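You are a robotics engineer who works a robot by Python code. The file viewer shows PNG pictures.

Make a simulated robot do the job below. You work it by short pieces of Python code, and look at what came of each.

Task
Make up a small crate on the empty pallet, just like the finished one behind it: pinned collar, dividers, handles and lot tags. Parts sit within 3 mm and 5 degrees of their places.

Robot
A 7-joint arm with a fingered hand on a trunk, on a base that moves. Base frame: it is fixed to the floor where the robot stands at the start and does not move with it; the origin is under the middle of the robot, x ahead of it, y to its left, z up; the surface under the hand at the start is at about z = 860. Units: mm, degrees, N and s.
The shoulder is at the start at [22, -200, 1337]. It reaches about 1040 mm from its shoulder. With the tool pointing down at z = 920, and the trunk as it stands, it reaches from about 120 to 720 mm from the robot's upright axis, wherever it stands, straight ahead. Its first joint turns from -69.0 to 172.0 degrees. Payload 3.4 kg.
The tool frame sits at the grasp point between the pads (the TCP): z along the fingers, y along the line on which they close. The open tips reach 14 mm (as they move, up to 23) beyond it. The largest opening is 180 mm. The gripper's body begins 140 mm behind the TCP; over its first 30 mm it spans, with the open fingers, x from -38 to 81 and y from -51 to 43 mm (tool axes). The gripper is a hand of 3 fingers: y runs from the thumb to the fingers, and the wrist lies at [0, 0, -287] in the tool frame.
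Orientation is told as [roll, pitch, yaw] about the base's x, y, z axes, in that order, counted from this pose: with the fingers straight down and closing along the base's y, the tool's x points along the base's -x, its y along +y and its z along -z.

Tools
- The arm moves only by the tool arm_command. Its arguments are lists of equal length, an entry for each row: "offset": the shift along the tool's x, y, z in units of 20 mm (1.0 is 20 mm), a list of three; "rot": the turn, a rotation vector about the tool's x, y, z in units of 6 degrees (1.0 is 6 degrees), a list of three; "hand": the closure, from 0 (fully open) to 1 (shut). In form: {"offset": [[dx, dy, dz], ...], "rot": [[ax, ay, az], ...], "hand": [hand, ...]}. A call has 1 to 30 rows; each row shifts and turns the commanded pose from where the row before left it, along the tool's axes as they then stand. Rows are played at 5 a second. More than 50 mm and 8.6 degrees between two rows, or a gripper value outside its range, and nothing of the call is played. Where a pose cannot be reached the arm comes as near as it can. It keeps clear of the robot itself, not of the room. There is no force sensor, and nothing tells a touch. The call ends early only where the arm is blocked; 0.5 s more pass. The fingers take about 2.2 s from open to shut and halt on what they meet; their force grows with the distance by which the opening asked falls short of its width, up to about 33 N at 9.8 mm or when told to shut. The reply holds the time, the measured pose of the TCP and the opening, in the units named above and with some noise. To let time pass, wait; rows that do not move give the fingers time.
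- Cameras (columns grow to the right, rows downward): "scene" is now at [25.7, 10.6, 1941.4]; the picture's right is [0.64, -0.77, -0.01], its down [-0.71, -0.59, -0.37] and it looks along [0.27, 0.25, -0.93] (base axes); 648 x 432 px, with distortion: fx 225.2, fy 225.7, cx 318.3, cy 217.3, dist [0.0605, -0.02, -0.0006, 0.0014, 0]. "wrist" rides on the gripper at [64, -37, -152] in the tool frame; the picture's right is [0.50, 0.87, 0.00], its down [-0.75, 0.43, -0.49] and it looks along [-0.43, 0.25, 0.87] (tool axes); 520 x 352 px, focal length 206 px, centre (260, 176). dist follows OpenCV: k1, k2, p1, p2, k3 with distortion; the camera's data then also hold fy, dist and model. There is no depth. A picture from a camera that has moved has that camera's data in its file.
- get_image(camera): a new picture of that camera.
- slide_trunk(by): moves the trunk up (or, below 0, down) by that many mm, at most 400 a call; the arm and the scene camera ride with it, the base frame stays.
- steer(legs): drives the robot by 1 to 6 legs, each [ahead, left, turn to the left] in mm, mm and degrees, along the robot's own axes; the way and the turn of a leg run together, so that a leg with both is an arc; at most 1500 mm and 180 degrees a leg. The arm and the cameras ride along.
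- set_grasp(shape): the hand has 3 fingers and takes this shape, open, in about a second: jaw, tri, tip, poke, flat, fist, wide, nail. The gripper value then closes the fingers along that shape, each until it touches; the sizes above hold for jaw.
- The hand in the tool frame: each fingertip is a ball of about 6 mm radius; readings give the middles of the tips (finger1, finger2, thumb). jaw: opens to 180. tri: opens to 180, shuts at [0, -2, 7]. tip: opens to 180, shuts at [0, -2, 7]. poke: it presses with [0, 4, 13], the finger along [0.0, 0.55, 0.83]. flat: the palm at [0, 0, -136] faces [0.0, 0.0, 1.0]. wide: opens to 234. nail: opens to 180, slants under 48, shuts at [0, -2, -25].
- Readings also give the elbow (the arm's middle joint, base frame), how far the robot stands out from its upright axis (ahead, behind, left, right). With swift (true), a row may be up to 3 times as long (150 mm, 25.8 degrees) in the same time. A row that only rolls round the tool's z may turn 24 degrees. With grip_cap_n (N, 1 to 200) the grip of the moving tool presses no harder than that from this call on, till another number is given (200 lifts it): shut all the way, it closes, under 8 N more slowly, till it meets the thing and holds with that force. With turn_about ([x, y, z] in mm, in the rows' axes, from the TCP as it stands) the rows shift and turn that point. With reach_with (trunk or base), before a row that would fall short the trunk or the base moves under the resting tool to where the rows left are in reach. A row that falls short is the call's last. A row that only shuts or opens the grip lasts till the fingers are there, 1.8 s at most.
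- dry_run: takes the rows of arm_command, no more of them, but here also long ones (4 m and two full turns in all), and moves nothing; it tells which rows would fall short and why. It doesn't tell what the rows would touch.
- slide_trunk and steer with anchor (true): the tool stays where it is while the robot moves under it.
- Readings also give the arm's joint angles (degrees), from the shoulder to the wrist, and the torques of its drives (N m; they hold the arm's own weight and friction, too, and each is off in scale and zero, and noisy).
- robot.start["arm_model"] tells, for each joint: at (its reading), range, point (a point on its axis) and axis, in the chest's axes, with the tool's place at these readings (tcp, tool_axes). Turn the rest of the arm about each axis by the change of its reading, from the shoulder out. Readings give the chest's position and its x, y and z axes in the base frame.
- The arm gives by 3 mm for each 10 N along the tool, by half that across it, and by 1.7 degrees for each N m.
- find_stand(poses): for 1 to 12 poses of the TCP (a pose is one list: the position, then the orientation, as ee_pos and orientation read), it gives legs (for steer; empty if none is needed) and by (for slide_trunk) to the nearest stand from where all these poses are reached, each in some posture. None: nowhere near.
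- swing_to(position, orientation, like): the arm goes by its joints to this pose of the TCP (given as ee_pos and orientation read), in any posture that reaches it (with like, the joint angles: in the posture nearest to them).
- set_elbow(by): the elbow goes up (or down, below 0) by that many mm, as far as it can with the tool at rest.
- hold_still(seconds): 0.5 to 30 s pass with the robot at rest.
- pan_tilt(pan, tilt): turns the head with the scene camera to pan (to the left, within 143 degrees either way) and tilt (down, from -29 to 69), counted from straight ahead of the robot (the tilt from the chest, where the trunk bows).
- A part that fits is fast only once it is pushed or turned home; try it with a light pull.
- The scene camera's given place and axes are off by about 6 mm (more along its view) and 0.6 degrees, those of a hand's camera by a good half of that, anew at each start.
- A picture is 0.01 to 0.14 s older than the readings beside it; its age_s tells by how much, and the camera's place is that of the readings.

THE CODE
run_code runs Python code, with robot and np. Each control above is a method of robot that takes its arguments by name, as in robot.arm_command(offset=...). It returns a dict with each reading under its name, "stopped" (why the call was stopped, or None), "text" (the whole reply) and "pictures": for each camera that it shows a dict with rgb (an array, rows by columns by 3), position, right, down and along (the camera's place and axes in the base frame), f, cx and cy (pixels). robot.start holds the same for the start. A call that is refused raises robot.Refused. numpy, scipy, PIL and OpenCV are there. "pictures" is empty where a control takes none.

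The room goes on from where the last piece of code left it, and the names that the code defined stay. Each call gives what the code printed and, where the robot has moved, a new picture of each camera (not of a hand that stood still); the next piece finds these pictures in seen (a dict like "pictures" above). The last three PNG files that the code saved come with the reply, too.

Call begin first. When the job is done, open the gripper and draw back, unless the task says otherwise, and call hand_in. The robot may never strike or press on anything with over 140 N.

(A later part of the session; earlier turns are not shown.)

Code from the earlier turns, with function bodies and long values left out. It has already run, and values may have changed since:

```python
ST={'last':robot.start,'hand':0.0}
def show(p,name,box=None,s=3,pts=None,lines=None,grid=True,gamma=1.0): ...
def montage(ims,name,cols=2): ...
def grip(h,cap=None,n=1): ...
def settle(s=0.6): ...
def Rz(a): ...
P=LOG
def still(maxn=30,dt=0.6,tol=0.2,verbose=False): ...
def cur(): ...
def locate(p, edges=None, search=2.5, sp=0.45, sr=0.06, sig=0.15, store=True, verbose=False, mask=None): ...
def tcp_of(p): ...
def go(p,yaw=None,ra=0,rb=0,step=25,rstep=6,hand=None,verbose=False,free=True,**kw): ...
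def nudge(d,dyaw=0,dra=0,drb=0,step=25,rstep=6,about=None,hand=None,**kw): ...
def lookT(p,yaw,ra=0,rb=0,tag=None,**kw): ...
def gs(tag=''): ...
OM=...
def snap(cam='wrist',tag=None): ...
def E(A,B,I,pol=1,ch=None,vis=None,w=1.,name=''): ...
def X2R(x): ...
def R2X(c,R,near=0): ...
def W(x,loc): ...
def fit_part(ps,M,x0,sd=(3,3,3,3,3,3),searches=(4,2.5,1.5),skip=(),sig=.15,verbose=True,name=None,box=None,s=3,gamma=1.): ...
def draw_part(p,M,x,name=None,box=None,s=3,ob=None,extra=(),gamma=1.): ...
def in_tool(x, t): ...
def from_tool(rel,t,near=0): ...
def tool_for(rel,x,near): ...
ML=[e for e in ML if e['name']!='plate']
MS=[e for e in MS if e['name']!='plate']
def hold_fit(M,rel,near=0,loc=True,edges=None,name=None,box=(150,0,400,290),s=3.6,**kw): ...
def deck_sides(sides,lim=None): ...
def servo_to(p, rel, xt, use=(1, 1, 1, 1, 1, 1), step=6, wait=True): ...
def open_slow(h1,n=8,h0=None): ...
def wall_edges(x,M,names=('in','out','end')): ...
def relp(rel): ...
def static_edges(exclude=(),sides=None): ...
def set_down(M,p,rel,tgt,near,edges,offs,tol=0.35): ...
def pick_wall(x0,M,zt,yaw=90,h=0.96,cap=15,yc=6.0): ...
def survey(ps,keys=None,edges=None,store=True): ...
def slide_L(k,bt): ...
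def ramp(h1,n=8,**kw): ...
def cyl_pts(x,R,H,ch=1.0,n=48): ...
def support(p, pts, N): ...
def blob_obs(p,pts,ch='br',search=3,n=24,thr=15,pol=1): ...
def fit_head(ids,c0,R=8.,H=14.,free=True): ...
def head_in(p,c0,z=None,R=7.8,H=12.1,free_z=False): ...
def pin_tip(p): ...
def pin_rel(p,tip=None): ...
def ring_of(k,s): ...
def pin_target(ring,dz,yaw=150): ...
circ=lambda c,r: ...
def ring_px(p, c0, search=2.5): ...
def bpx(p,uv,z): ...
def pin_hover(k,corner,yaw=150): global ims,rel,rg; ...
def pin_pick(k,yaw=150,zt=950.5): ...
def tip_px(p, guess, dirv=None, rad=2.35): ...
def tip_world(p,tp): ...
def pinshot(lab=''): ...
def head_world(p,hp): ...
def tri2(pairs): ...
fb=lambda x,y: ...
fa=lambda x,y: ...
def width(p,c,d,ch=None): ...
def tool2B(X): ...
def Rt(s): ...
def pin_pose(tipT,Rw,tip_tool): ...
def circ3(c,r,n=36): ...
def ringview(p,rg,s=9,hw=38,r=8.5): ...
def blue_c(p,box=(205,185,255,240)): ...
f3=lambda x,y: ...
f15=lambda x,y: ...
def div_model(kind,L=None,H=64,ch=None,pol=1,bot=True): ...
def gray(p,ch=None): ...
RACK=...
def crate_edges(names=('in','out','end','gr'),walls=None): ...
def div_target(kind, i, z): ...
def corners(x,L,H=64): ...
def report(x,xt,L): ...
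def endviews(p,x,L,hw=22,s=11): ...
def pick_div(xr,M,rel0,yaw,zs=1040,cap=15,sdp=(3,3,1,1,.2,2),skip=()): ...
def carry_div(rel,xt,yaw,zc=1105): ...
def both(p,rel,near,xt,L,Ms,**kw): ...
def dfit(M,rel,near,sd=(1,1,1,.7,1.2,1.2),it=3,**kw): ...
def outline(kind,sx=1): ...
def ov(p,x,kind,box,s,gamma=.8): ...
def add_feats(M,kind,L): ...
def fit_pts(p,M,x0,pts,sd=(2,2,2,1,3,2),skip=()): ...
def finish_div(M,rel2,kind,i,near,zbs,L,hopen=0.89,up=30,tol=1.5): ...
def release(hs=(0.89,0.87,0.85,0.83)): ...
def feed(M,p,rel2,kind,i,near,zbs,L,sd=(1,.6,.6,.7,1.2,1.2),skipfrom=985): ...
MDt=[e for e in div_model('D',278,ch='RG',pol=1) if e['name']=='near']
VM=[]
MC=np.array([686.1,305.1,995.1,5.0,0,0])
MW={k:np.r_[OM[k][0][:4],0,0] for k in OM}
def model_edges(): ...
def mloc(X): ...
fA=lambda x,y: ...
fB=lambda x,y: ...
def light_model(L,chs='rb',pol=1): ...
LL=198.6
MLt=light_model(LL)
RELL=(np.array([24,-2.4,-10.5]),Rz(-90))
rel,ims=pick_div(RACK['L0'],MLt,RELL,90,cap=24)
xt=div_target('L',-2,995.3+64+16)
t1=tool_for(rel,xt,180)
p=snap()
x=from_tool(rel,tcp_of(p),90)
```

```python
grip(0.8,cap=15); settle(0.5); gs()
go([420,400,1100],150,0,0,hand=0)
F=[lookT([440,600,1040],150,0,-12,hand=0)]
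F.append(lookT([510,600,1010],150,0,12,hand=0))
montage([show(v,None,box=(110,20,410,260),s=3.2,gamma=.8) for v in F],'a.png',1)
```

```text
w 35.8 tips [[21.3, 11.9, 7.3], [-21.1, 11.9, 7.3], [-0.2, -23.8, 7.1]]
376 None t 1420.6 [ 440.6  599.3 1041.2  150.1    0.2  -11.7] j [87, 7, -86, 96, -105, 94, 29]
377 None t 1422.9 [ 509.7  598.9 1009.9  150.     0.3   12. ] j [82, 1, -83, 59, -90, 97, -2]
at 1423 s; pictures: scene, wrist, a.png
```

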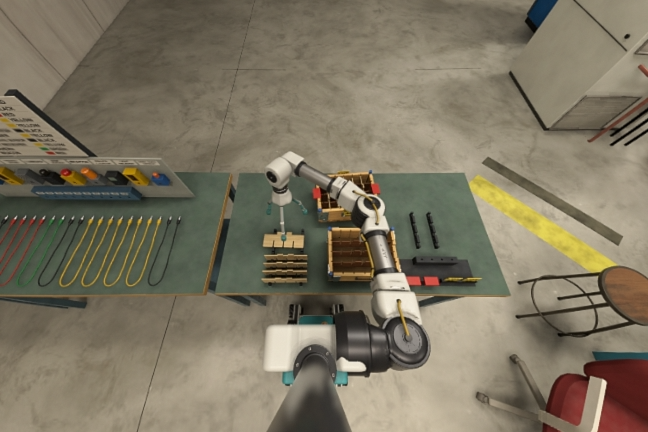

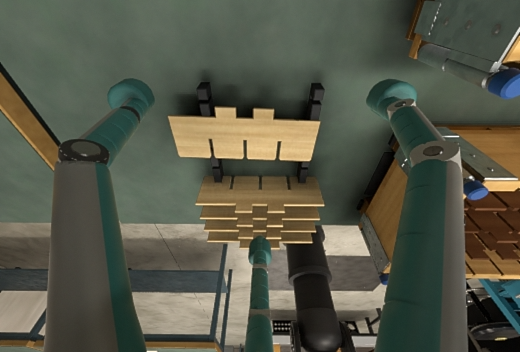

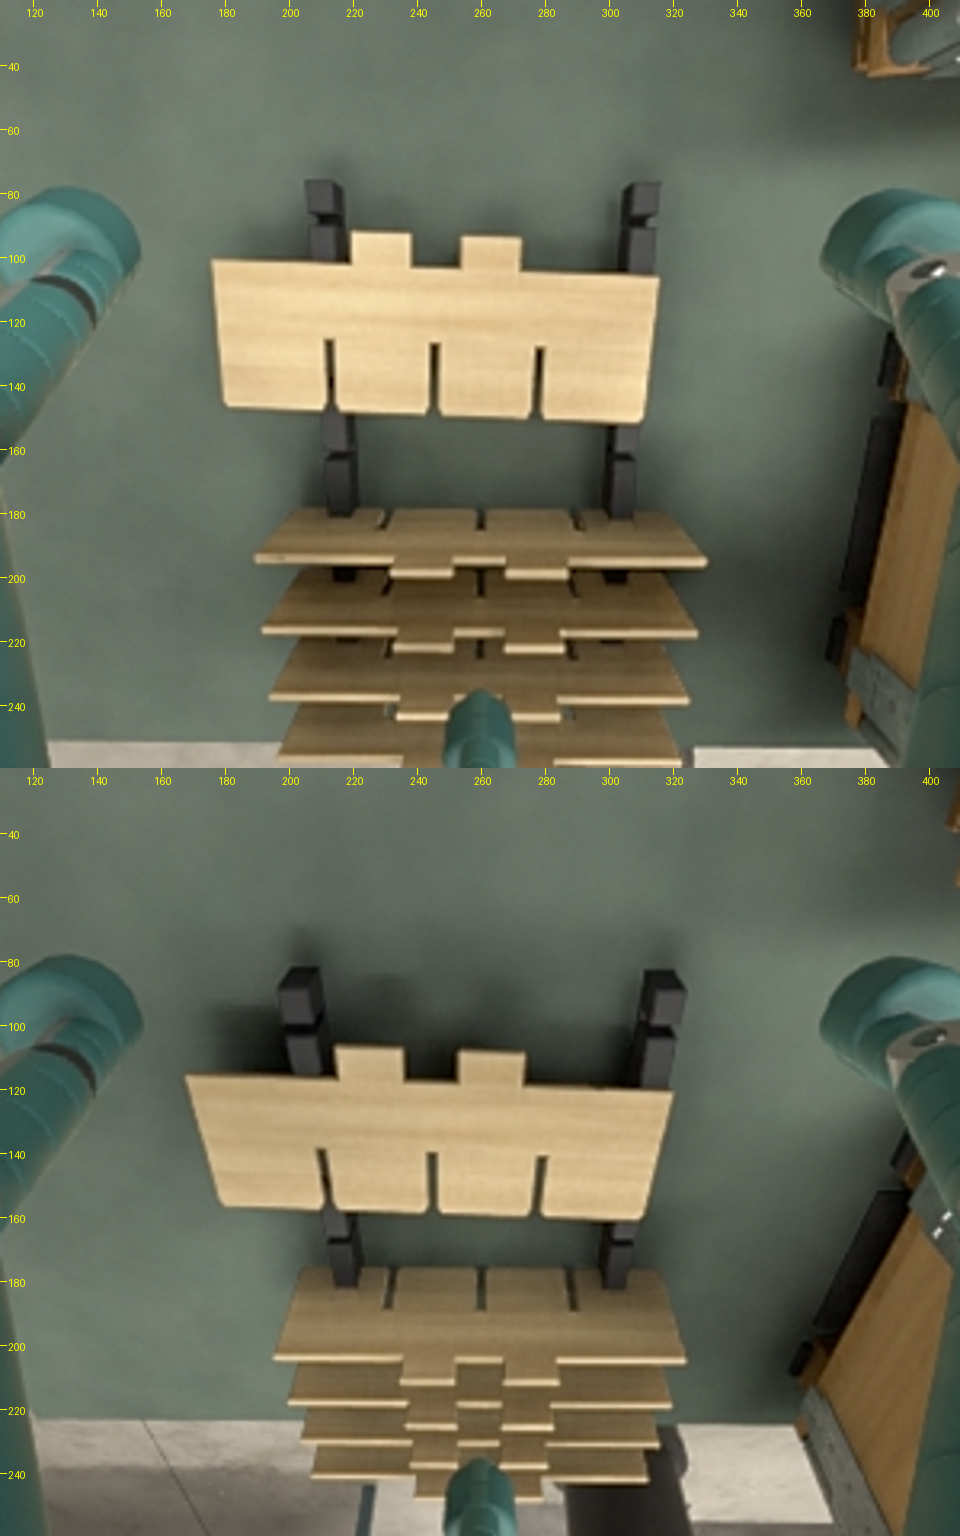

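```python
def held(M,rel,near,tag=''):
    p=snap(); t=tcp_of(p); x=fit_part(p,M,from_tool(rel,t,near),verbose=False,sd=(2,2,2,2,2,2)); r=in_tool(x,t)
    print('  ',tag,'w',ST['last']['grip_width'],ST['last']['fingertips'],'rel',relp(r)); return p,x,r
def pick_div2(xr,M,rel0,yaw,zs=1030,cap=15,sdp=(3,3,1,1,.2,2)):
    t=cur()
    if t[2]<zs-1: go([t[0],t[1],zs],t[3],step=20)
    grip(0.89)
    t1=tool_for(rel0,xr,yaw)
    go([t1[0],t1[1],zs],t1[3],0,0,step=25,rstep=8)
    go([t1[0],t1[1],962],t1[3],0,0,step=15,verbose=True)
    p=snap(); x=fit_part(p,M,xr,sd=sdp); print('  hover rel',relp(in_tool(x,tcp_of(p))))
    assert np.abs(x[:2]-xr[:2]).max()<3
    servo_to(p,(rel0[0]+[0,0,-14],rel0[1]),np.r_[x[:4],0,0],use=(1,1,1,1,0,0),step=6)
    p=snap(); x=fit_part(p,M,x,sd=sdp,verbose=False); print('  mid rel',relp(in_tool(x,tcp_of(p))))
    servo_to(p,rel0,np.r_[x[:2],xr[2]-.7,x[3],0,0],use=(1,1,1,1,0,0),step=5)
    p=snap(); x=fit_part(p,M,x,sd=sdp,verbose=False); r=in_tool(x,tcp_of(p)); print('  down rel',relp(r))
    ramp(1.0,n=6,grip_cap_n=cap); settle(0.8)
    p,x,r=held(M,r,xr[3],'grip'); ims=[ov(p,x,'L',(170,0,380,280),2.4)]
    nudge([0,0,22],step=5); still(dt=.5)
    p,x,r=held(M,r,xr[3],'lift')
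    nudge([0,0,45],step=9); still(dt=.5)
    p,x,r=held(M,r,xr[3],'lift2'); ims.append(ov(p,x,'L',(170,0,380,280),2.4))
    return r,ims
RELC=(np.array([0,-2.4,7.0]),Rz(-90))
go([470,600,1030],130,0,0)
rel,ims=pick_div2(RACK['L1'],MLt,RELC,90)
montage(ims,'a.png',2)
```

```text
t 1433.2 [362.9 599.5 962.1  90.    0.   -0.1] off [-0.3 -0.7  0.1  0.   0.  -0.1] j [77, 6, -88, 97, -103, 92, 91]
fit [365.34, 599.52, 931.43, -0.13, 0.03, -0.34] sd [0.12, 0.27, 0.65, 0.05, 0.18, 0.1] n 24 rms 0.86
  hover rel [-0.99, -2.3, -31.53, -90.13, -0.25, 0.05]
  mid rel [-0.0, -2.03, -5.72, -90.14, -0.28, -0.02]
  down rel [-0.52, -2.36, 5.09, -90.2, -0.4, -0.15]
   grip w 11.2 [[4.1, 3.0, 4.2], [-4.6, 3.4, 4.6], [0.1, -8.1, 5.4]] rel [-0.89, -2.44, 5.74, -90.22, 0.31, -0.18]
   lift w 10.9 [[3.3, 3.4, 4.0], [-4.7, 3.4, 5.1], [0.1, -8.1, 5.4]] rel [-0.34, -2.73, 5.84, -94.3, 0.49, 0.61]
   lift2 w 11.0 [[3.3, 3.4, 4.0], [-5.6, 2.2, 4.7], [-0.4, -9.9, 5.6]] rel [0.22, -3.38, 6.26, -94.52, 0.56, 1.5]
at 1446 s; pictures: scene, wrist, a.png
```

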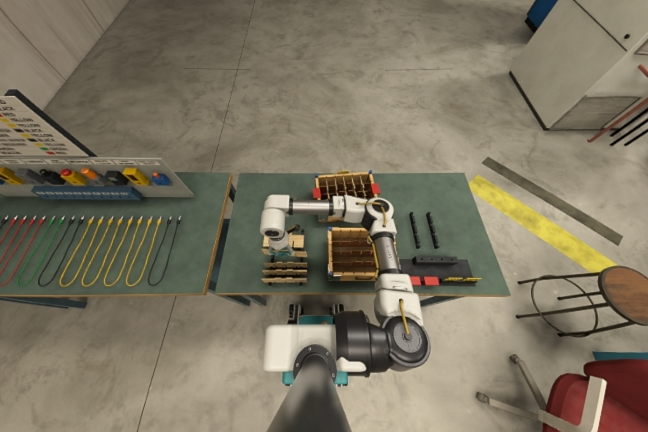

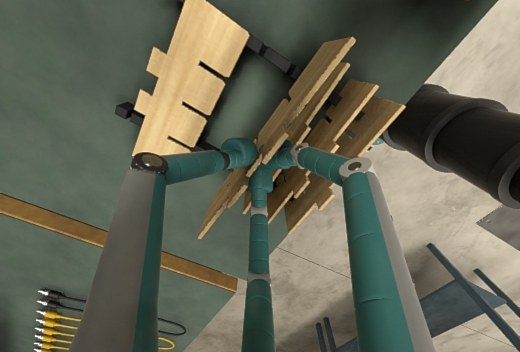

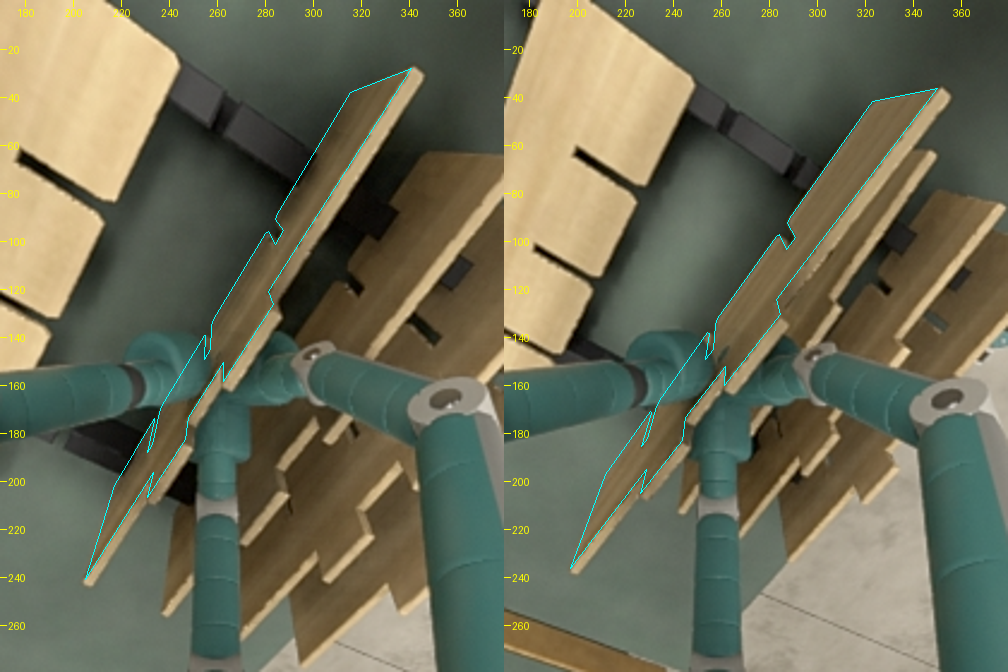

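```python
def carry2(M,rel,xt,zc=1082):
    t=cur(); go([t[0],t[1],zc],t[3],step=10)
    p,x,rel=held(M,rel,0,'up')
    t1=tool_for(rel,xt,180)
    go([t1[0],470,zc],t1[3],0,0,step=12,rstep=4)
    p,x,rel=held(M,rel,90,'turned')
    t1=tool_for(rel,xt,180)
    go([t1[0],t1[1],zc],t1[3],t1[4],t1[5],step=12,rstep=4)
    go(t1[:3],*t1[3:],step=6,verbose=True); gs()
    return rel
xt=div_target('L',-2,995.3+64+12)
rel=carry2(MLt,rel,xt)
p=snap(); locate(p,crate_edges(('in','out','gr')),search=2.0); x=from_tool(rel,tcp_of(p),90)
montage([ov(p,x,'L',(180,10,380,260),3.9),show(p,None,box=(180,10,380,260),s=3.9,gamma=.8)],'a.png',2)
def chim(p,ch,box,s):
    g=gray(p,ch); b=g[box[1]:box[3],box[0]:box[2]]; lo,hi=np.percentile(b,[2,98]); im=np.clip((g-lo)/(hi-lo)*255,0,255).astype(np.uint8)
    return show(np.dstack([im]*3),None,box=box,s=s)
montage([chim(p,'BR',(180,10,380,260),3.9),chim(p,'b',(180,10,380,260),3.9)],'b.png',2)
```

```text
up w 11.0 [[3.0, 1.5, 3.5], [-5.6, 2.2, 4.7], [-0.6, -9.3, 5.9]] rel [0.22, -3.97, 6.4, -93.49, 0.39, 2.48]
   turned w 11.4 [[3.0, 1.5, 3.5], [-5.1, 1.2, 5.5], [0.2, -9.8, 6.0]] rel [0.43, -4.52, 6.46, -93.57, 0.57, 2.83]
t 1465.2 [ 368.6  153.  1063.7  183.6    0.2    2.7] off [ 0.5 -0.7 -1.1  0.  -0.2 -0.1] j [80, 76, -76, 119, -88, 97, -50]
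 w 11.4 tips [[2.4, 0.2, 3.9], [-5.1, 0.5, 6.0], [0.2, -9.8, 6.0]]
at 1465 s; pictures: scene, wrist, a.png, b.png
```

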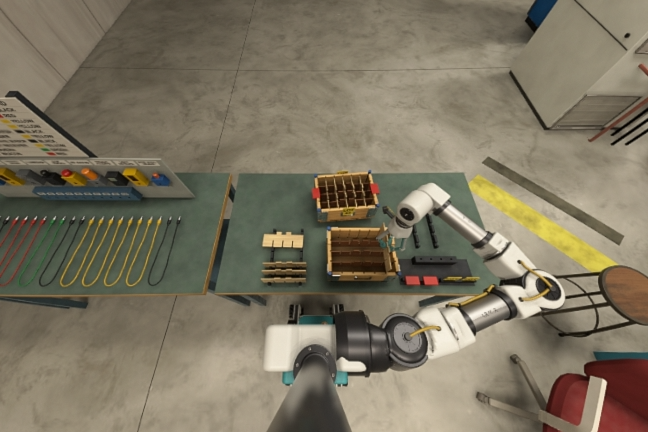

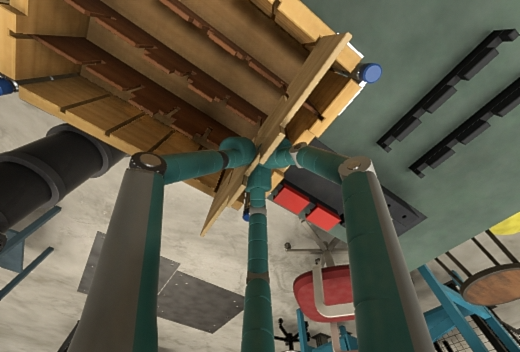

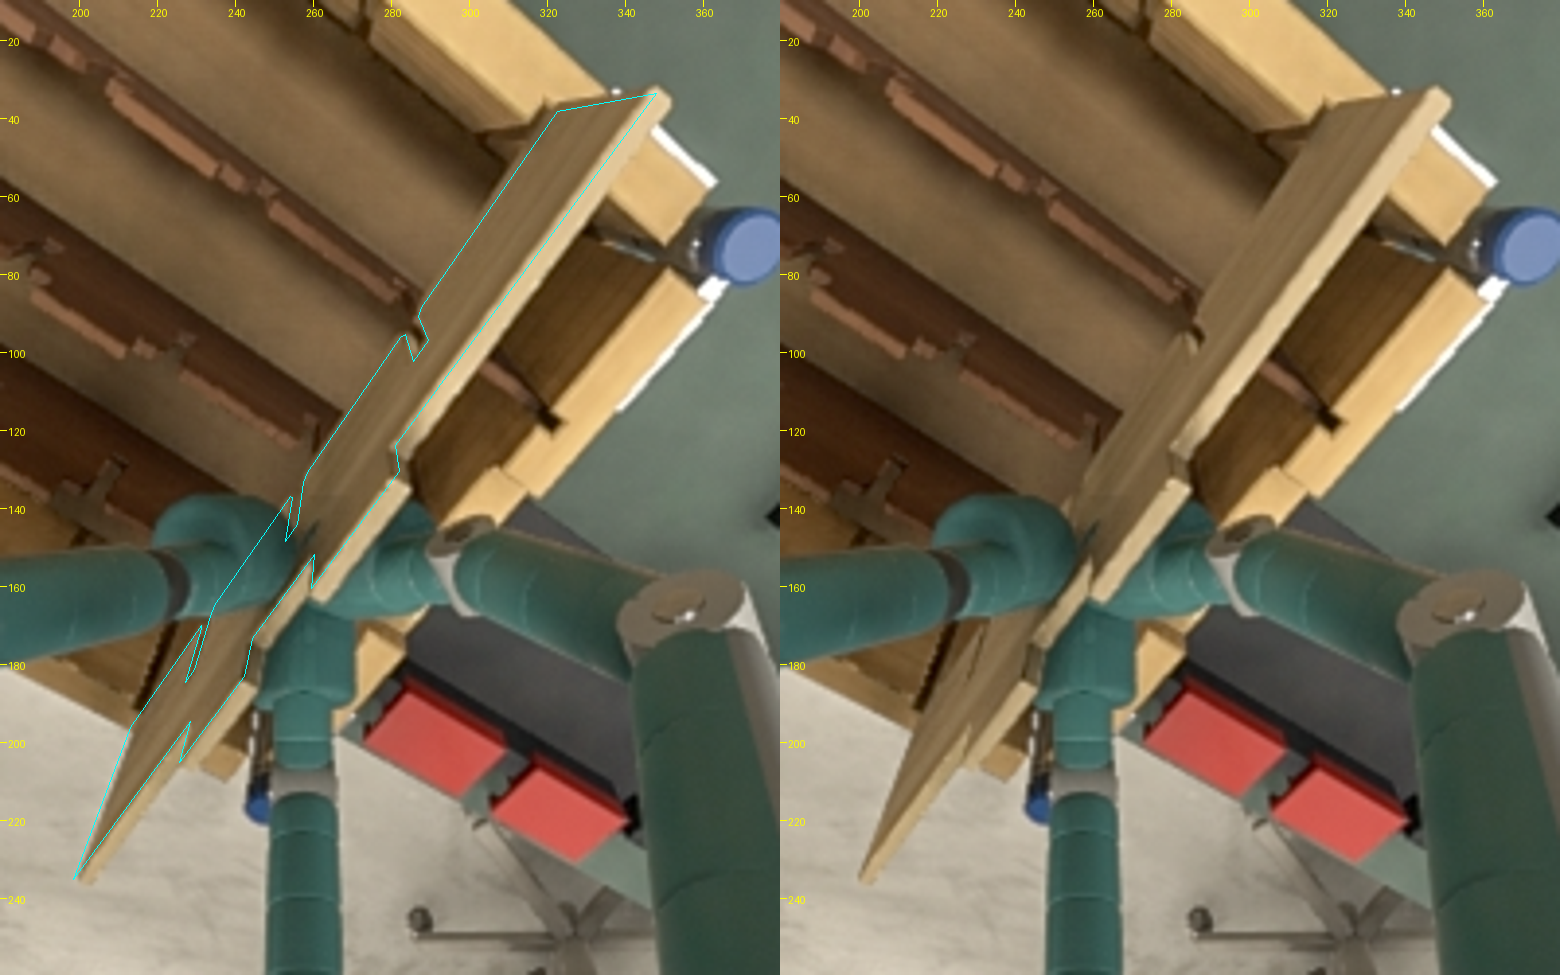

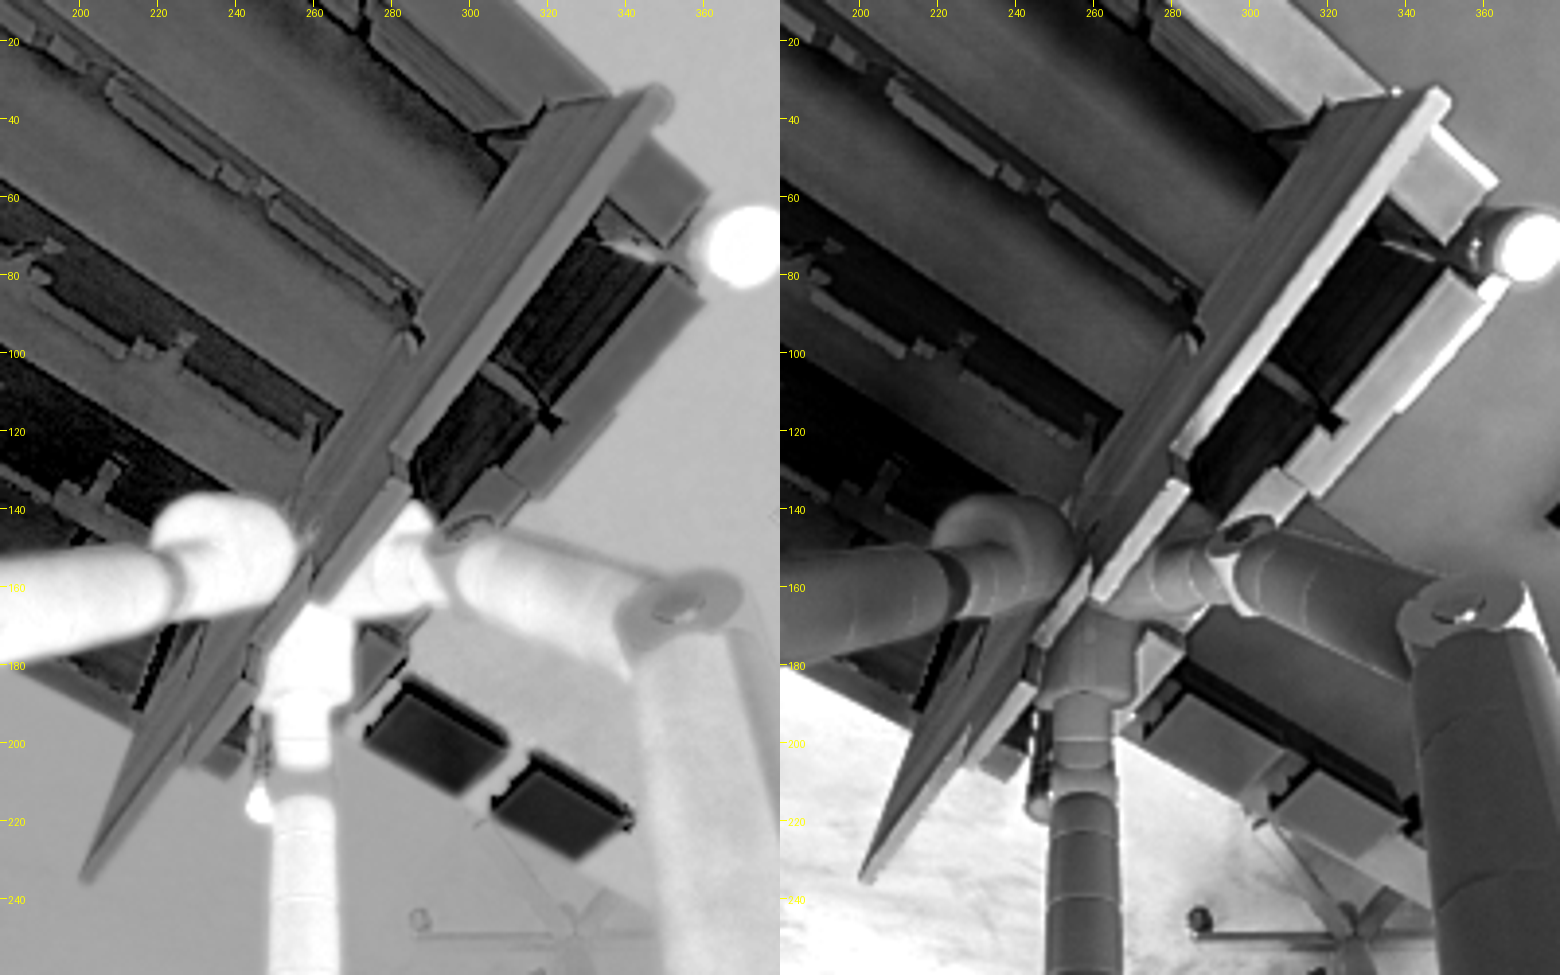

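```python
def light_crate(L):
    M=div_model('L',L,ch='b',pol=1); out=[]
    for e in M:
        if e['vis'][0]<0: continue
        yc=e['P'][:2,1].mean()
        if e['name']=='far' and yc>0: e['P'][0,1]=68; e['ch']='rb'
        if e['name']=='end':
            if yc>0: e['ch']='rb'
            else: e['ch']='g'; e['pol']=0
        e['thr']=4; out.append(e)
    h=L/2
    out.append(E([-1.6,-37.5,14],[1.6,-37.5,14],[0,-33,14],1,'b',None,2.5,'eend'))
    out.append(E([-1.6,11.5,14],[1.6,11.5,14],[0,16,14],1,'b',None,2.5,'eend'))
    out.append(E([-1.6,-h,0],[1.6,-h,0],[0,-h+4,0],1,'r',None,2.5,'tend'))
    out.append(E([2,-35.5,14],[2,-13.5,14],[-2,-20,14],1,None,None,.6,'near'))
    return out
MLc=light_crate(LL)
p,x,rel2=dfit(MLc,rel,90); report(x,xt,LL)
print([(e['name'],len(uv)) for e,uv,w in fit_part.last[0][1]])
draw_part(p,MLc,x,'a.png',(180,10,380,260),5,ob=fit_part.last[0][1],gamma=.8)
```

```text
fit [367.2, 157.48, 1071.05, 90.76, 0.11, -1.46] sd [0.08, 0.08, 0.26, 0.05, 0.07, 0.18] n 28 rms 1.09
   rel [1.03, -4.92, 6.86, -92.77, 0.44, 4.18] d [-0.34, -0.47, -0.06, 0.04, -0.01, -0.07]
   ends: across 0.82 -1.88 along -1.13 -1.21  z 1009.6 1004.5  lean -0.11
[('far', 2), ('near', 2), ('far', 2), ('near', 2), ('efar', 2), ('end', 2), ('efar', 2), ('end', 2), ('bot', 2), ('bot', 2), ('bot', 1), ('bot', 2), ('eend', 1), ('eend', 1), ('tend', 1), ('near', 2)]
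at 1465 s; pictures: a.png
```

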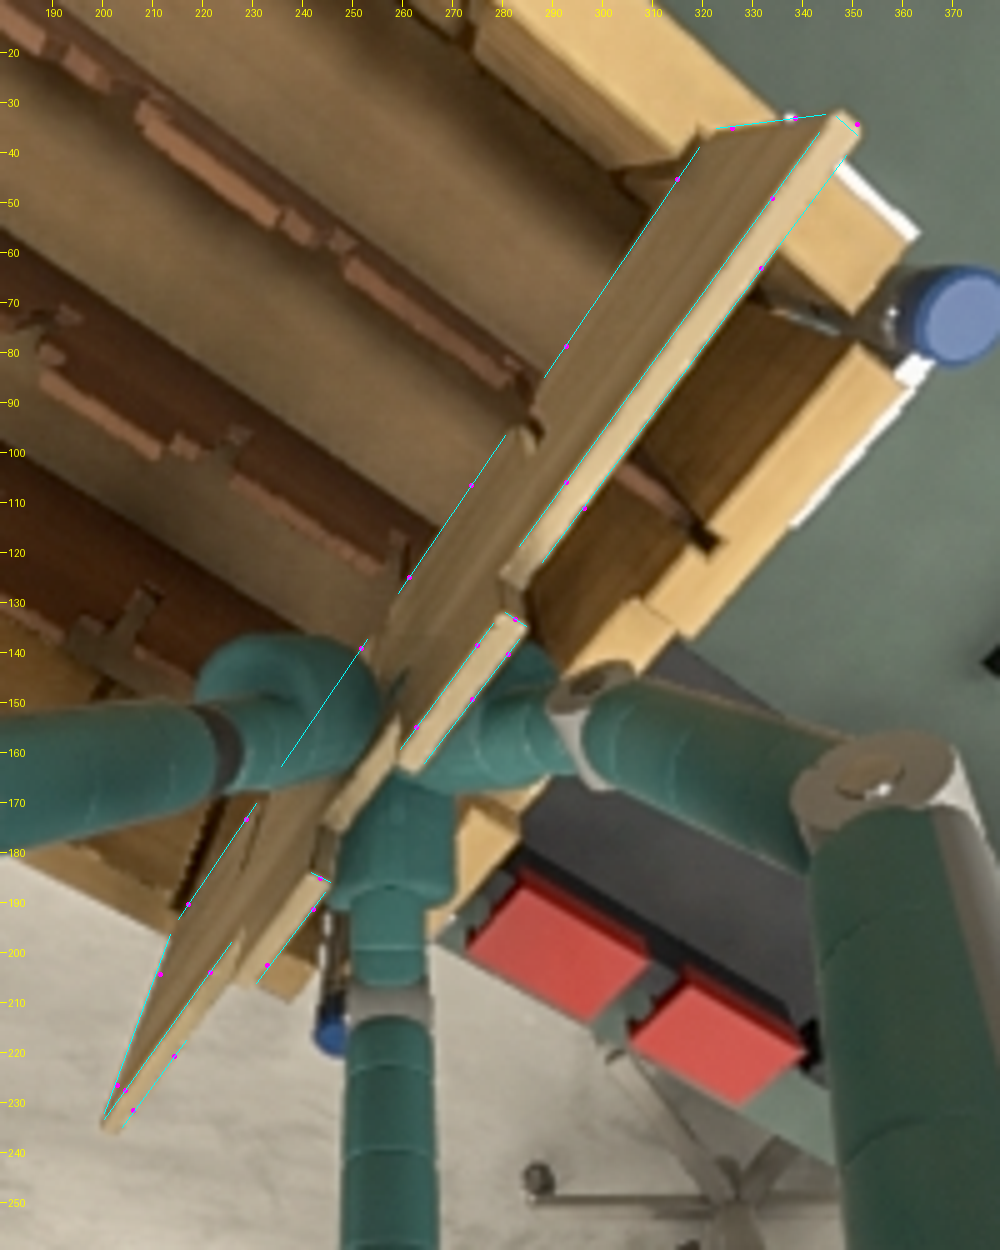

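```python
def feed2(M,p,rel2,i,zbs,L=LL):
    for zb in zbs:
        xt=div_target('L',i,zb+64); d=servo_to(p,rel2,xt,use=(.9,.9,1,0.8,0.8,0.8) if zb>985 else (.7,.7,1,.5,.5,.7),step=3 if zb>960 else 4); print('zb',zb,'d',d)
        p,x,rel2=dfit(M,rel2,90,sd=(1,1,1,1,1,1.5),it=2,skip=() if zb>985 else ('end',)); e=report(x,xt,L); print('   tq',ST['last']['joint torques'],ST['last']['fingertips'])
        c=corners(x,L)
        if abs(c[0,2]-c[1,2])>5 or abs(x[2]-xt[2])>3 or np.abs(e[:,0]).max()>2 or np.abs(e[:,1]).max()>2.5: print('CHECK'); return False,p,x,rel2
    return True,p,x,rel2
ok,p,x,rel2=feed2(MLc,p,rel2,-2,(999,991,983,974,960,944))
draw_part(p,MLc,x,'a.png',(180,10,380,260),4,gamma=.8)
```

```text
zb 999 d [ 0.2  0.6 -8.1 -0.6 -0.   1.2]
fit [367.6, 158.05, 1063.68, 90.23, 0.26, -0.51] sd [0.09, 0.08, 0.29, 0.04, 0.07, 0.15] n 28 rms 1.10
   rel [1.1, -4.89, 6.68, -92.78, 0.41, 4.13] d [0.29, -0.7, -0.18, 0.03, -0.05, -0.02]
   ends: across 0.64 -0.23 along -0.50 -0.51  z 1000.6 998.8  lean -0.26
   tq [18.21, 3.48, 6.69, 1.83, 0.74, 0.02, 0.05] [[2.4, 0.2, 3.9], [-5.1, 0.5, 6.0], [0.2, -9.8, 6.0]]
zb 991 d [-0.   0.  -8.7 -0.2 -0.2  0.4]
fit [367.78, 158.67, 1055.46, 90.23, -0.18, 0.08] sd [0.08, 0.08, 0.25, 0.05, 0.07, 0.16] n 28 rms 1.04
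   rel [1.01, -4.93, 6.93, -92.78, 0.41, 4.12] d [-0.12, -0.47, -0.17, 0.02, -0.0, 0.03]
   ends: across 0.76 -0.10 along -0.02 -0.02  z 991.3 991.6  lean 0.18
   tq [18.87, 2.62, 6.36, 1.85, 0.72, 0.01, 0.05] [[2.4, 0.2, 3.9], [-5.1, 0.5, 6.0], [0.2, -9.8, 6.0]]
zb 983 d [-0.1 -0.4 -8.5 -0.1  0.1 -0.1]
fit [367.57, 158.79, 1047.06, 89.86, -0.17, -0.37] sd [0.06, 0.07, 0.23, 0.06, 0.07, 0.22] n 24 rms 0.45
   rel [0.82, -5.08, 7.03, -92.62, 0.51, 4.61] d [-0.43, -0.12, -0.23, 0.05, 0.03, 0.04]
   ends: across 0.27 0.66 along -0.32 -0.33  z 983.7 982.4  lean 0.17
   tq [18.4, 2.89, 6.3, 2.32, 0.79, 0.06, 0.06] [[2.4, 0.2, 3.9], [-5.4, 1.3, 4.8], [0.2, -9.8, 6.0]]
zb 974 d [ 0.  -0.4 -9.1  0.1  0.1  0.3]
fit [367.12, 157.9, 1038.1, 90.06, 0.34, -0.5] sd [0.05, 0.07, 0.23, 0.06, 0.07, 0.22] n 24 rms 0.54
   rel [0.8, -5.08, 7.35, -92.42, -0.01, 4.76] d [-0.2, -0.59, -0.05, 0.02, -0.0, 0.05]
   ends: across 0.30 0.00 along -0.02 -0.03  z 975.0 973.2  lean -0.34
   tq [18.38, 4.08, 6.52, 1.98, 0.65, 0.14, 0.01] [[4.4, 1.8, 4.2], [-5.4, 1.3, 4.8], [0.2, -9.8, 6.0]]
zb 960 d [  0.3   0.1 -14.1  -0.1  -0.2   0.4]
fit [367.72, 157.83, 1023.42, 90.15, 0.3, -0.06] sd [0.06, 0.07, 0.23, 0.06, 0.07, 0.22] n 24 rms 0.84
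   rel [0.76, -5.11, 7.33, -92.38, 0.09, 4.92] d [0.11, -0.46, 0.32, 0.01, -0.01, 0.02]
   ends: across 0.33 -0.27 along -0.13 -0.13  z 959.5 959.3  lean -0.30
   tq [18.25, 4.55, 6.58, 2.44, 0.69, 0.26, -0.01] [[4.4, 1.8, 4.2], [-5.4, 1.3, 4.8], [0.2, -9.8, 6.0]]
zb 944 d [ -0.1   0.2 -15.4  -0.1  -0.1   0. ]
fit [367.95, 158.21, 1008.83, 90.31, 0.36, -0.22] sd [0.05, 0.07, 0.23, 0.06, 0.08, 0.22] n 23 rms 0.82
   rel [0.77, -4.98, 7.32, -92.2, 0.01, 5.1] d [0.24, -0.8, 0.33, 0.01, 0.0, 0.03]
   ends: across 1.06 -0.12 along -0.52 -0.53  z 945.2 944.5  lean -0.36
   tq [18.43, 4.41, 6.82, 2.74, 0.82, 0.13, 0.05] [[4.4, 1.8, 4.2], [-5.4, 1.3, 4.8], [-0.5, -9.3, 5.4]]
at 1478 s; pictures: scene, wrist, a.png
```

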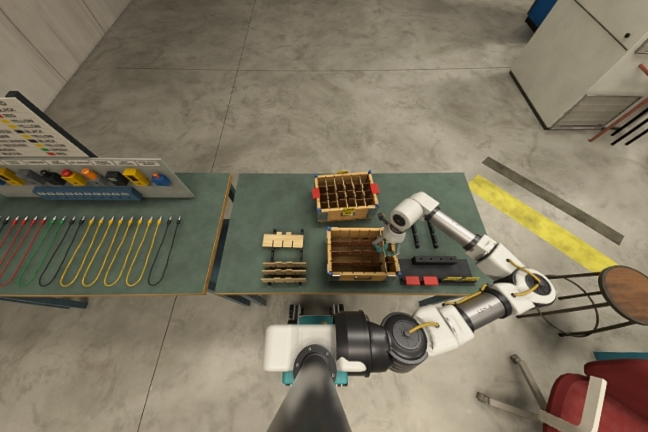

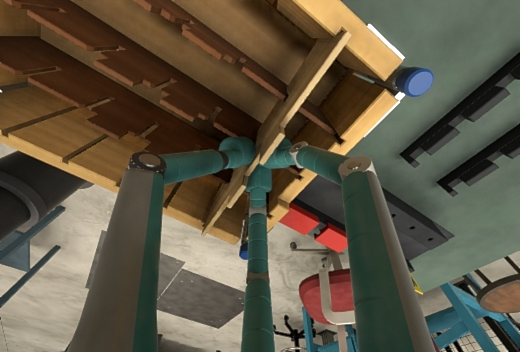

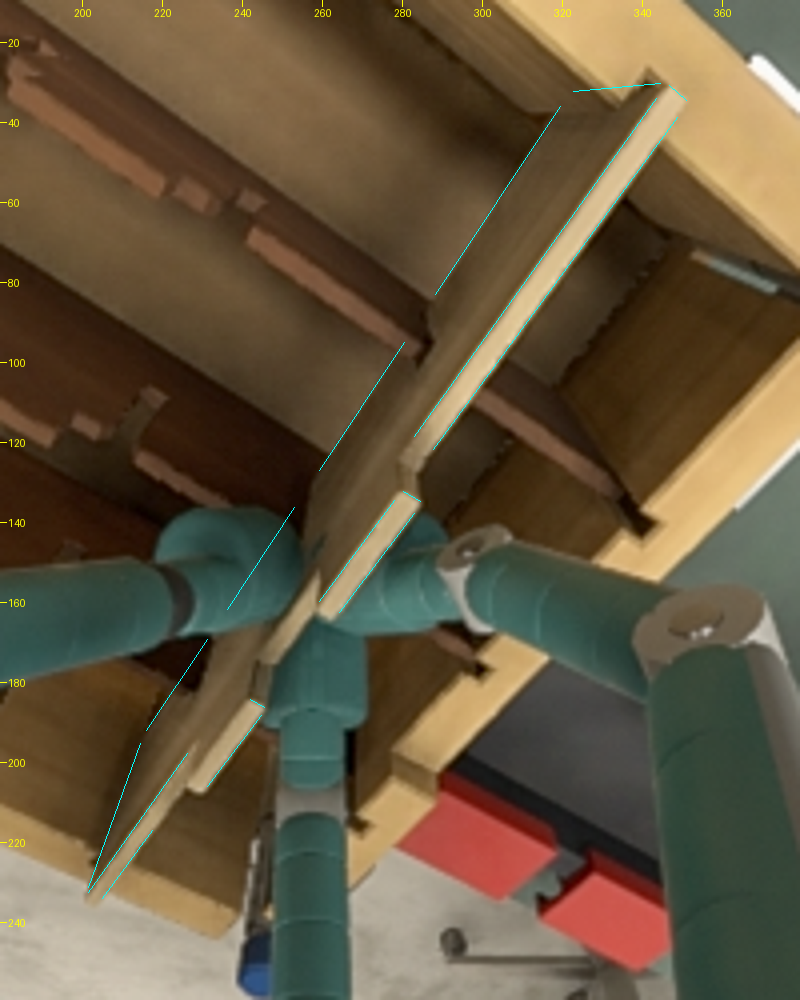

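```python
release(); nudge([0,0,25],step=8); still(dt=.5)
p=snap(); locate(p,crate_edges(('in','out','gr')),search=2.0)
xs=div_target('L',-2,979.5)
montage([ov(p,xs,'L',(180,10,380,260),3.9),show(p,None,box=(180,10,380,260),s=3.9,gamma=.8)],'a.png',2)
```

```text
0.89 w 19.7 tips [[14.1, 8.5, 6.5], [-14.2, 8.5, 7.3], [-0.2, -16.0, 6.6]]
at 1484 s; pictures: scene, wrist, a.png
```

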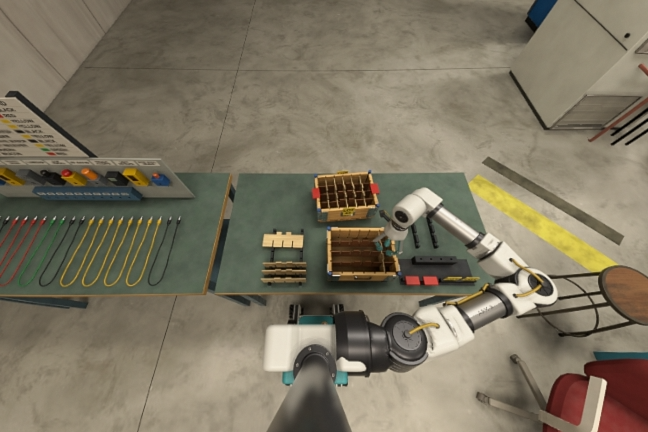

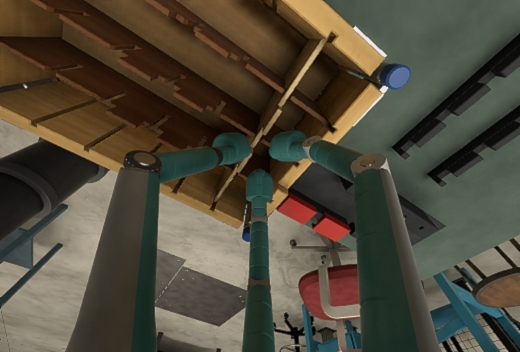

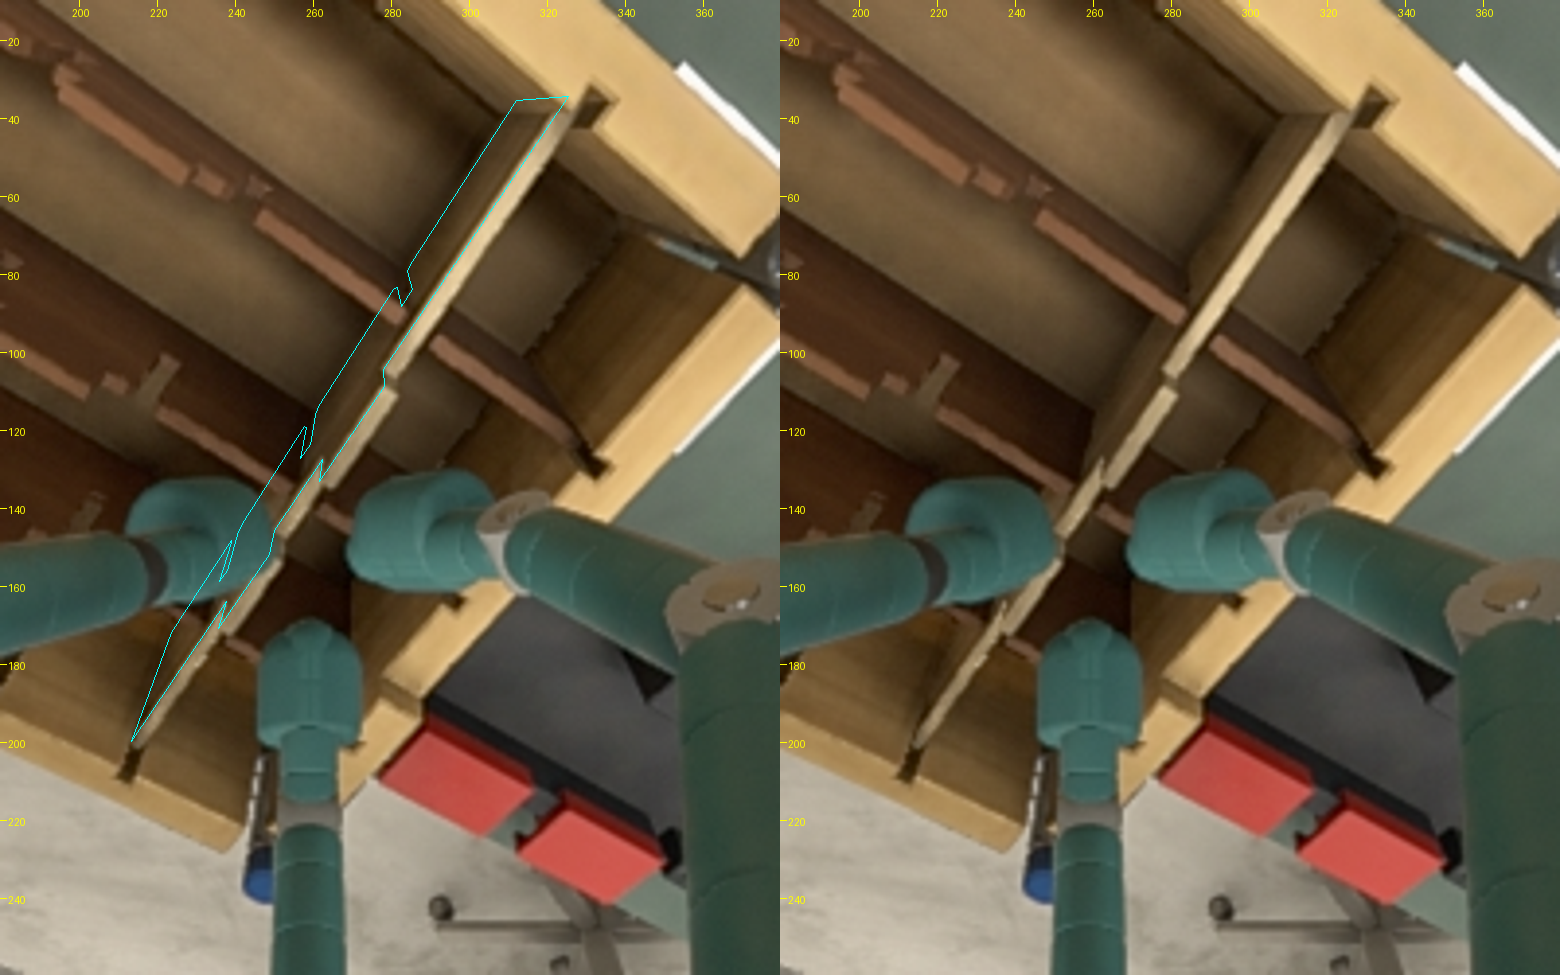

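```python
def do_light(key,i,cap=12,xr=None):
    t=cur(); go([t[0],t[1],1050],t[3],0,0,step=20)
    xr=RACK[key] if xr is None else xr
    go([max(xr[0],330),520,1045],110,0,0,rstep=8)
    rel,ims=pick_div2(xr,MLt,RELC,90,cap=cap)
    assert ST['last']['grip_width']>5
    xt=div_target('L',i,995.3+64+12)
    rel=carry2(MLt,rel,xt)
    assert ST['last']['grip_width']>5
    p,x,rel2=dfit(MLc,rel,90); report(x,xt,LL); ims.append(ov(p,x,'L',(170,0,380,280),2.4))
    montage(ims,'a.png',3)
    return p,x,rel2
def end_light(p,rel2,i):
    zend=944 if abs(i)==2 else 955
    ok,p,x,rel2=feed2(MLc,p,rel2,i,(999,991,983,973,zend))
    if ok:
        release(); nudge([0,0,22],step=8); still(dt=.5)
        p=snap(); locate(p,crate_edges(('in','out','gr')),search=2.0); x=div_target('L',i,979.5)
    montage([ov(p,x,'L',(180,10,380,260),3.9),show(p,None,box=(180,10,380,260),s=3.9,gamma=.8)],'b.png',2)
    return ok,p,x,rel2
p,x,rel2=do_light('L2',-1)
```

```text
t 1496.2 [325.9 601.3 963.1  90.1  -0.2  -0.3] off [-1.3  1.1  1.1  0.1 -0.2 -0.3] j [76, 5, -89, 102, -104, 93, 96]
fit [328.09, 599.95, 931.85, -0.1, 0.05, -0.53] sd [0.12, 0.27, 0.64, 0.05, 0.18, 0.09] n 24 rms 0.91
  hover rel [-1.35, -1.94, -31.28, -90.18, -0.26, -0.23]
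  mid rel [0.65, -1.88, -7.04, -89.66, -0.31, -0.19]
  down rel [0.28, -2.06, 6.0, -90.17, -0.5, -0.23]
   grip w 9.8 [[3.7, 4.3, 5.4], [-4.0, 3.3, 5.5], [0.6, -8.0, 5.1]] rel [0.21, -2.19, 7.08, -90.19, 0.18, 0.24]
   lift w 9.1 [[3.7, 4.3, 5.4], [-4.0, 3.3, 5.5], [0.3, -8.6, 6.4]] rel [0.12, -2.34, 6.69, -90.3, 1.36, 0.15]
   lift2 w 9.1 [[3.7, 4.3, 5.4], [-4.0, 3.3, 5.5], [0.3, -8.6, 6.4]] rel [0.4, -2.46, 7.02, -90.23, 1.51, 0.29]
   up w 9.1 [[3.7, 4.3, 5.4], [-4.0, 3.3, 5.5], [0.3, -8.6, 6.4]] rel [0.37, -2.56, 7.49, -90.26, 1.61, 0.17]
   turned w 9.1 [[3.7, 4.3, 5.4], [-4.0, 3.3, 5.5], [0.3, -8.6, 6.4]] rel [0.51, -2.71, 7.51, -90.42, 1.9, 0.02]
t 1526.7 [ 369.6  200.1 1062.   180.5    2.    -0.3] off [ 1.3 -1.6 -1.7  0.1  0.1 -0.3] j [77, 72, -75, 123, -91, 93, -40]
 w 9.1 tips [[3.7, 4.3, 5.4], [-4.0, 3.3, 5.5], [0.3, -8.6, 6.4]]
fit [367.59, 202.81, 1071.38, 90.67, -0.48, -1.62] sd [0.05, 0.07, 0.24, 0.05, 0.07, 0.21] n 27 rms 1.09
   rel [0.57, -3.14, 8.52, -89.73, 2.54, 1.48] d [-0.83, -0.16, -0.12, 0.04, 0.04, -0.04]
   ends: across -0.64 -3.08 along -1.61 -1.70  z 1010.2 1004.6  lean 0.48
at 1527 s; pictures: scene, wrist, a.png
```

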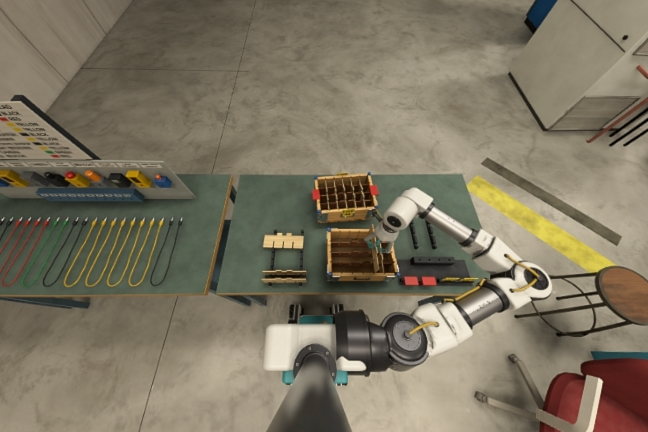

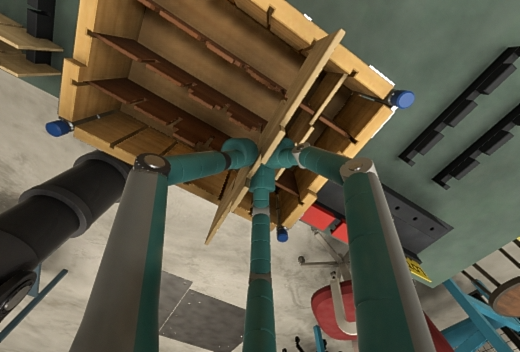

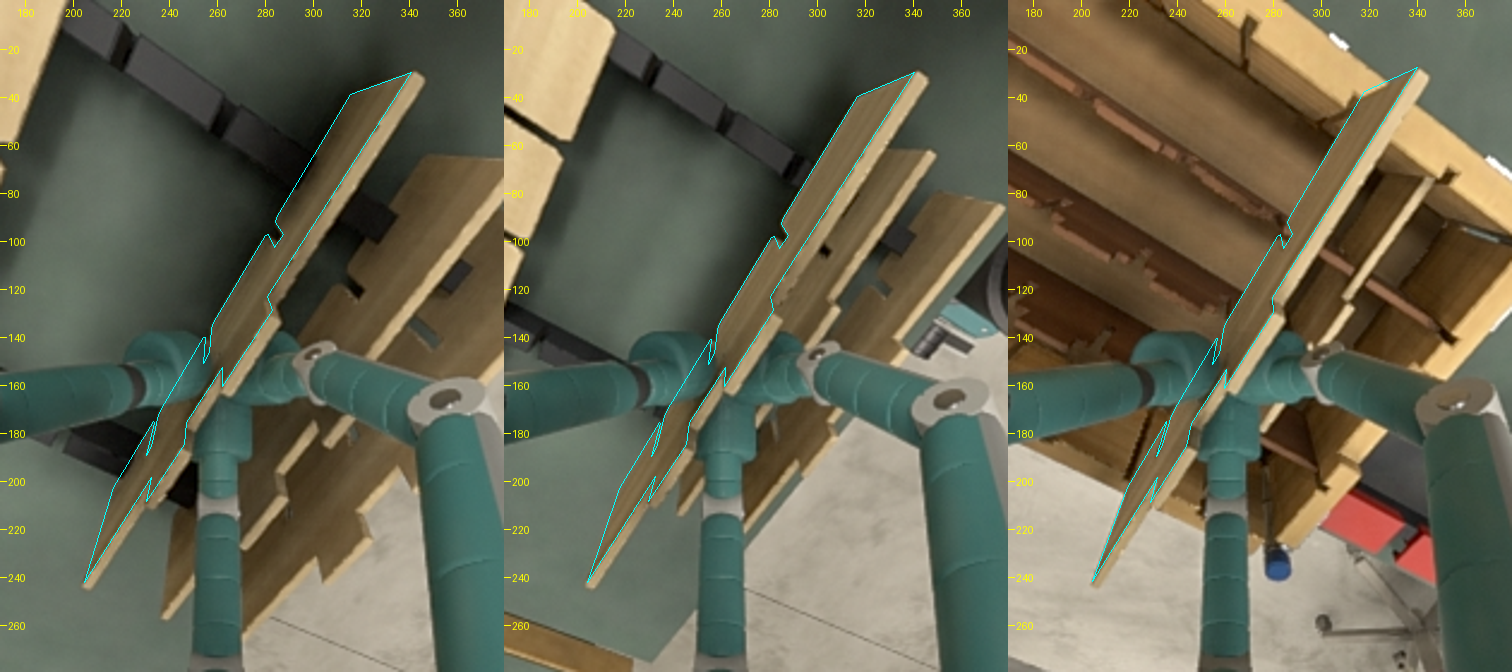

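```python
ok,p,x,rel2=end_light(p,rel2,-1); print(ok)
```

```text
zb 999 d [-0.1  1.3 -8.4 -0.6  0.4  1.3]
fit [367.85, 204.91, 1063.57, 90.18, -0.33, -0.08] sd [0.06, 0.07, 0.25, 0.05, 0.07, 0.22] n 27 rms 1.14
   rel [0.58, -3.14, 8.55, -89.72, 2.54, 1.49] d [-0.53, 0.04, -0.76, 0.06, 0.0, -0.01]
   ends: across 0.77 0.05 along -0.19 -0.19  z 999.7 999.4  lean 0.33
   tq [19.13, 3.07, 6.82, 1.97, 0.71, 0.0, 0.07] [[3.7, 4.3, 5.4], [-4.0, 3.3, 5.5], [0.3, -8.6, 6.4]]
zb 991 d [-0.1 -0.7 -8.6 -0.2  0.3  0.1]
fit [368.21, 204.29, 1054.46, 90.23, 0.24, -0.17] sd [0.06, 0.06, 0.25, 0.05, 0.07, 0.22] n 27 rms 1.13
   rel [0.58, -3.16, 8.52, -89.67, 2.54, 1.63] d [-0.68, -0.9, -0.09, -0.03, 0.01, -0.06]
   ends: across 0.86 -0.01 along -0.65 -0.65  z 990.7 990.2  lean -0.24
   tq [19.32, 3.59, 6.84, 2.13, 0.75, -0.03, 0.03] [[3.7, 4.3, 5.4], [-4.0, 3.3, 5.5], [0.3, -8.6, 6.4]]
zb 983 d [-0.4 -0.1 -7.4 -0.1 -0.1  0.1]
fit [368.38, 204.2, 1047.16, 90.21, 0.27, -0.01] sd [0.06, 0.06, 0.25, 0.05, 0.07, 0.22] n 23 rms 0.60
   rel [0.55, -3.21, 8.63, -89.72, 2.56, 1.44] d [-0.6, -0.3, -0.11, 0.04, 0.01, -0.05]
   ends: across 0.76 -0.03 along -0.66 -0.66  z 983.2 983.1  lean -0.27
   tq [19.39, 4.21, 6.62, 2.57, 0.77, -0.03, 0.08] [[3.7, 4.3, 5.4], [-4.0, 3.3, 5.5], [0.3, -8.6, 6.4]]
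zb 973 d [ -0.5  -0.1 -10.2  -0.1  -0.1   0. ]
fit [366.91, 203.76, 1037.81, 89.96, 0.47, -0.55] sd [0.06, 0.07, 0.24, 0.05, 0.08, 0.22] n 23 rms 0.87
   rel [0.73, -3.08, 8.56, -89.38, 1.91, 1.97] d [-0.44, -0.15, -0.31, 0.04, -0.05, -0.13]
   ends: across 0.12 0.17 along 0.22 0.21  z 974.8 972.9  lean -0.47
   tq [18.94, 4.14, 6.47, 2.47, 0.85, 0.15, 0.0] [[3.7, 4.3, 5.4], [-4.0, 3.3, 5.5], [0.3, -8.6, 6.4]]
zb 955 d [  0.5   0.2 -18.8  -0.   -0.2   0.4]
fit [368.82, 204.4, 1018.33, 90.1, -0.13, 0.18] sd [0.06, 0.07, 0.25, 0.05, 0.08, 0.22] n 23 rms 0.47
   rel [0.64, -3.14, 8.52, -89.34, 2.41, 1.35] d [-0.41, -1.31, 0.33, -0.03, 0.01, -0.03]
   ends: across 0.34 -0.09 along -0.87 -0.87  z 954.0 954.6  lean 0.13
   tq [19.52, 4.29, 6.72, 3.28, 0.75, 0.0, 0.02] [[3.7, 4.3, 5.4], [-4.0, 3.3, 5.5], [0.3, -8.6, 6.4]]
0.89 w 20.4 tips [[14.4, 7.8, 7.5], [-14.0, 7.9, 8.1], [0.0, -16.4, 7.1]]
True
at 1544 s; pictures: scene, wrist, b.png
```

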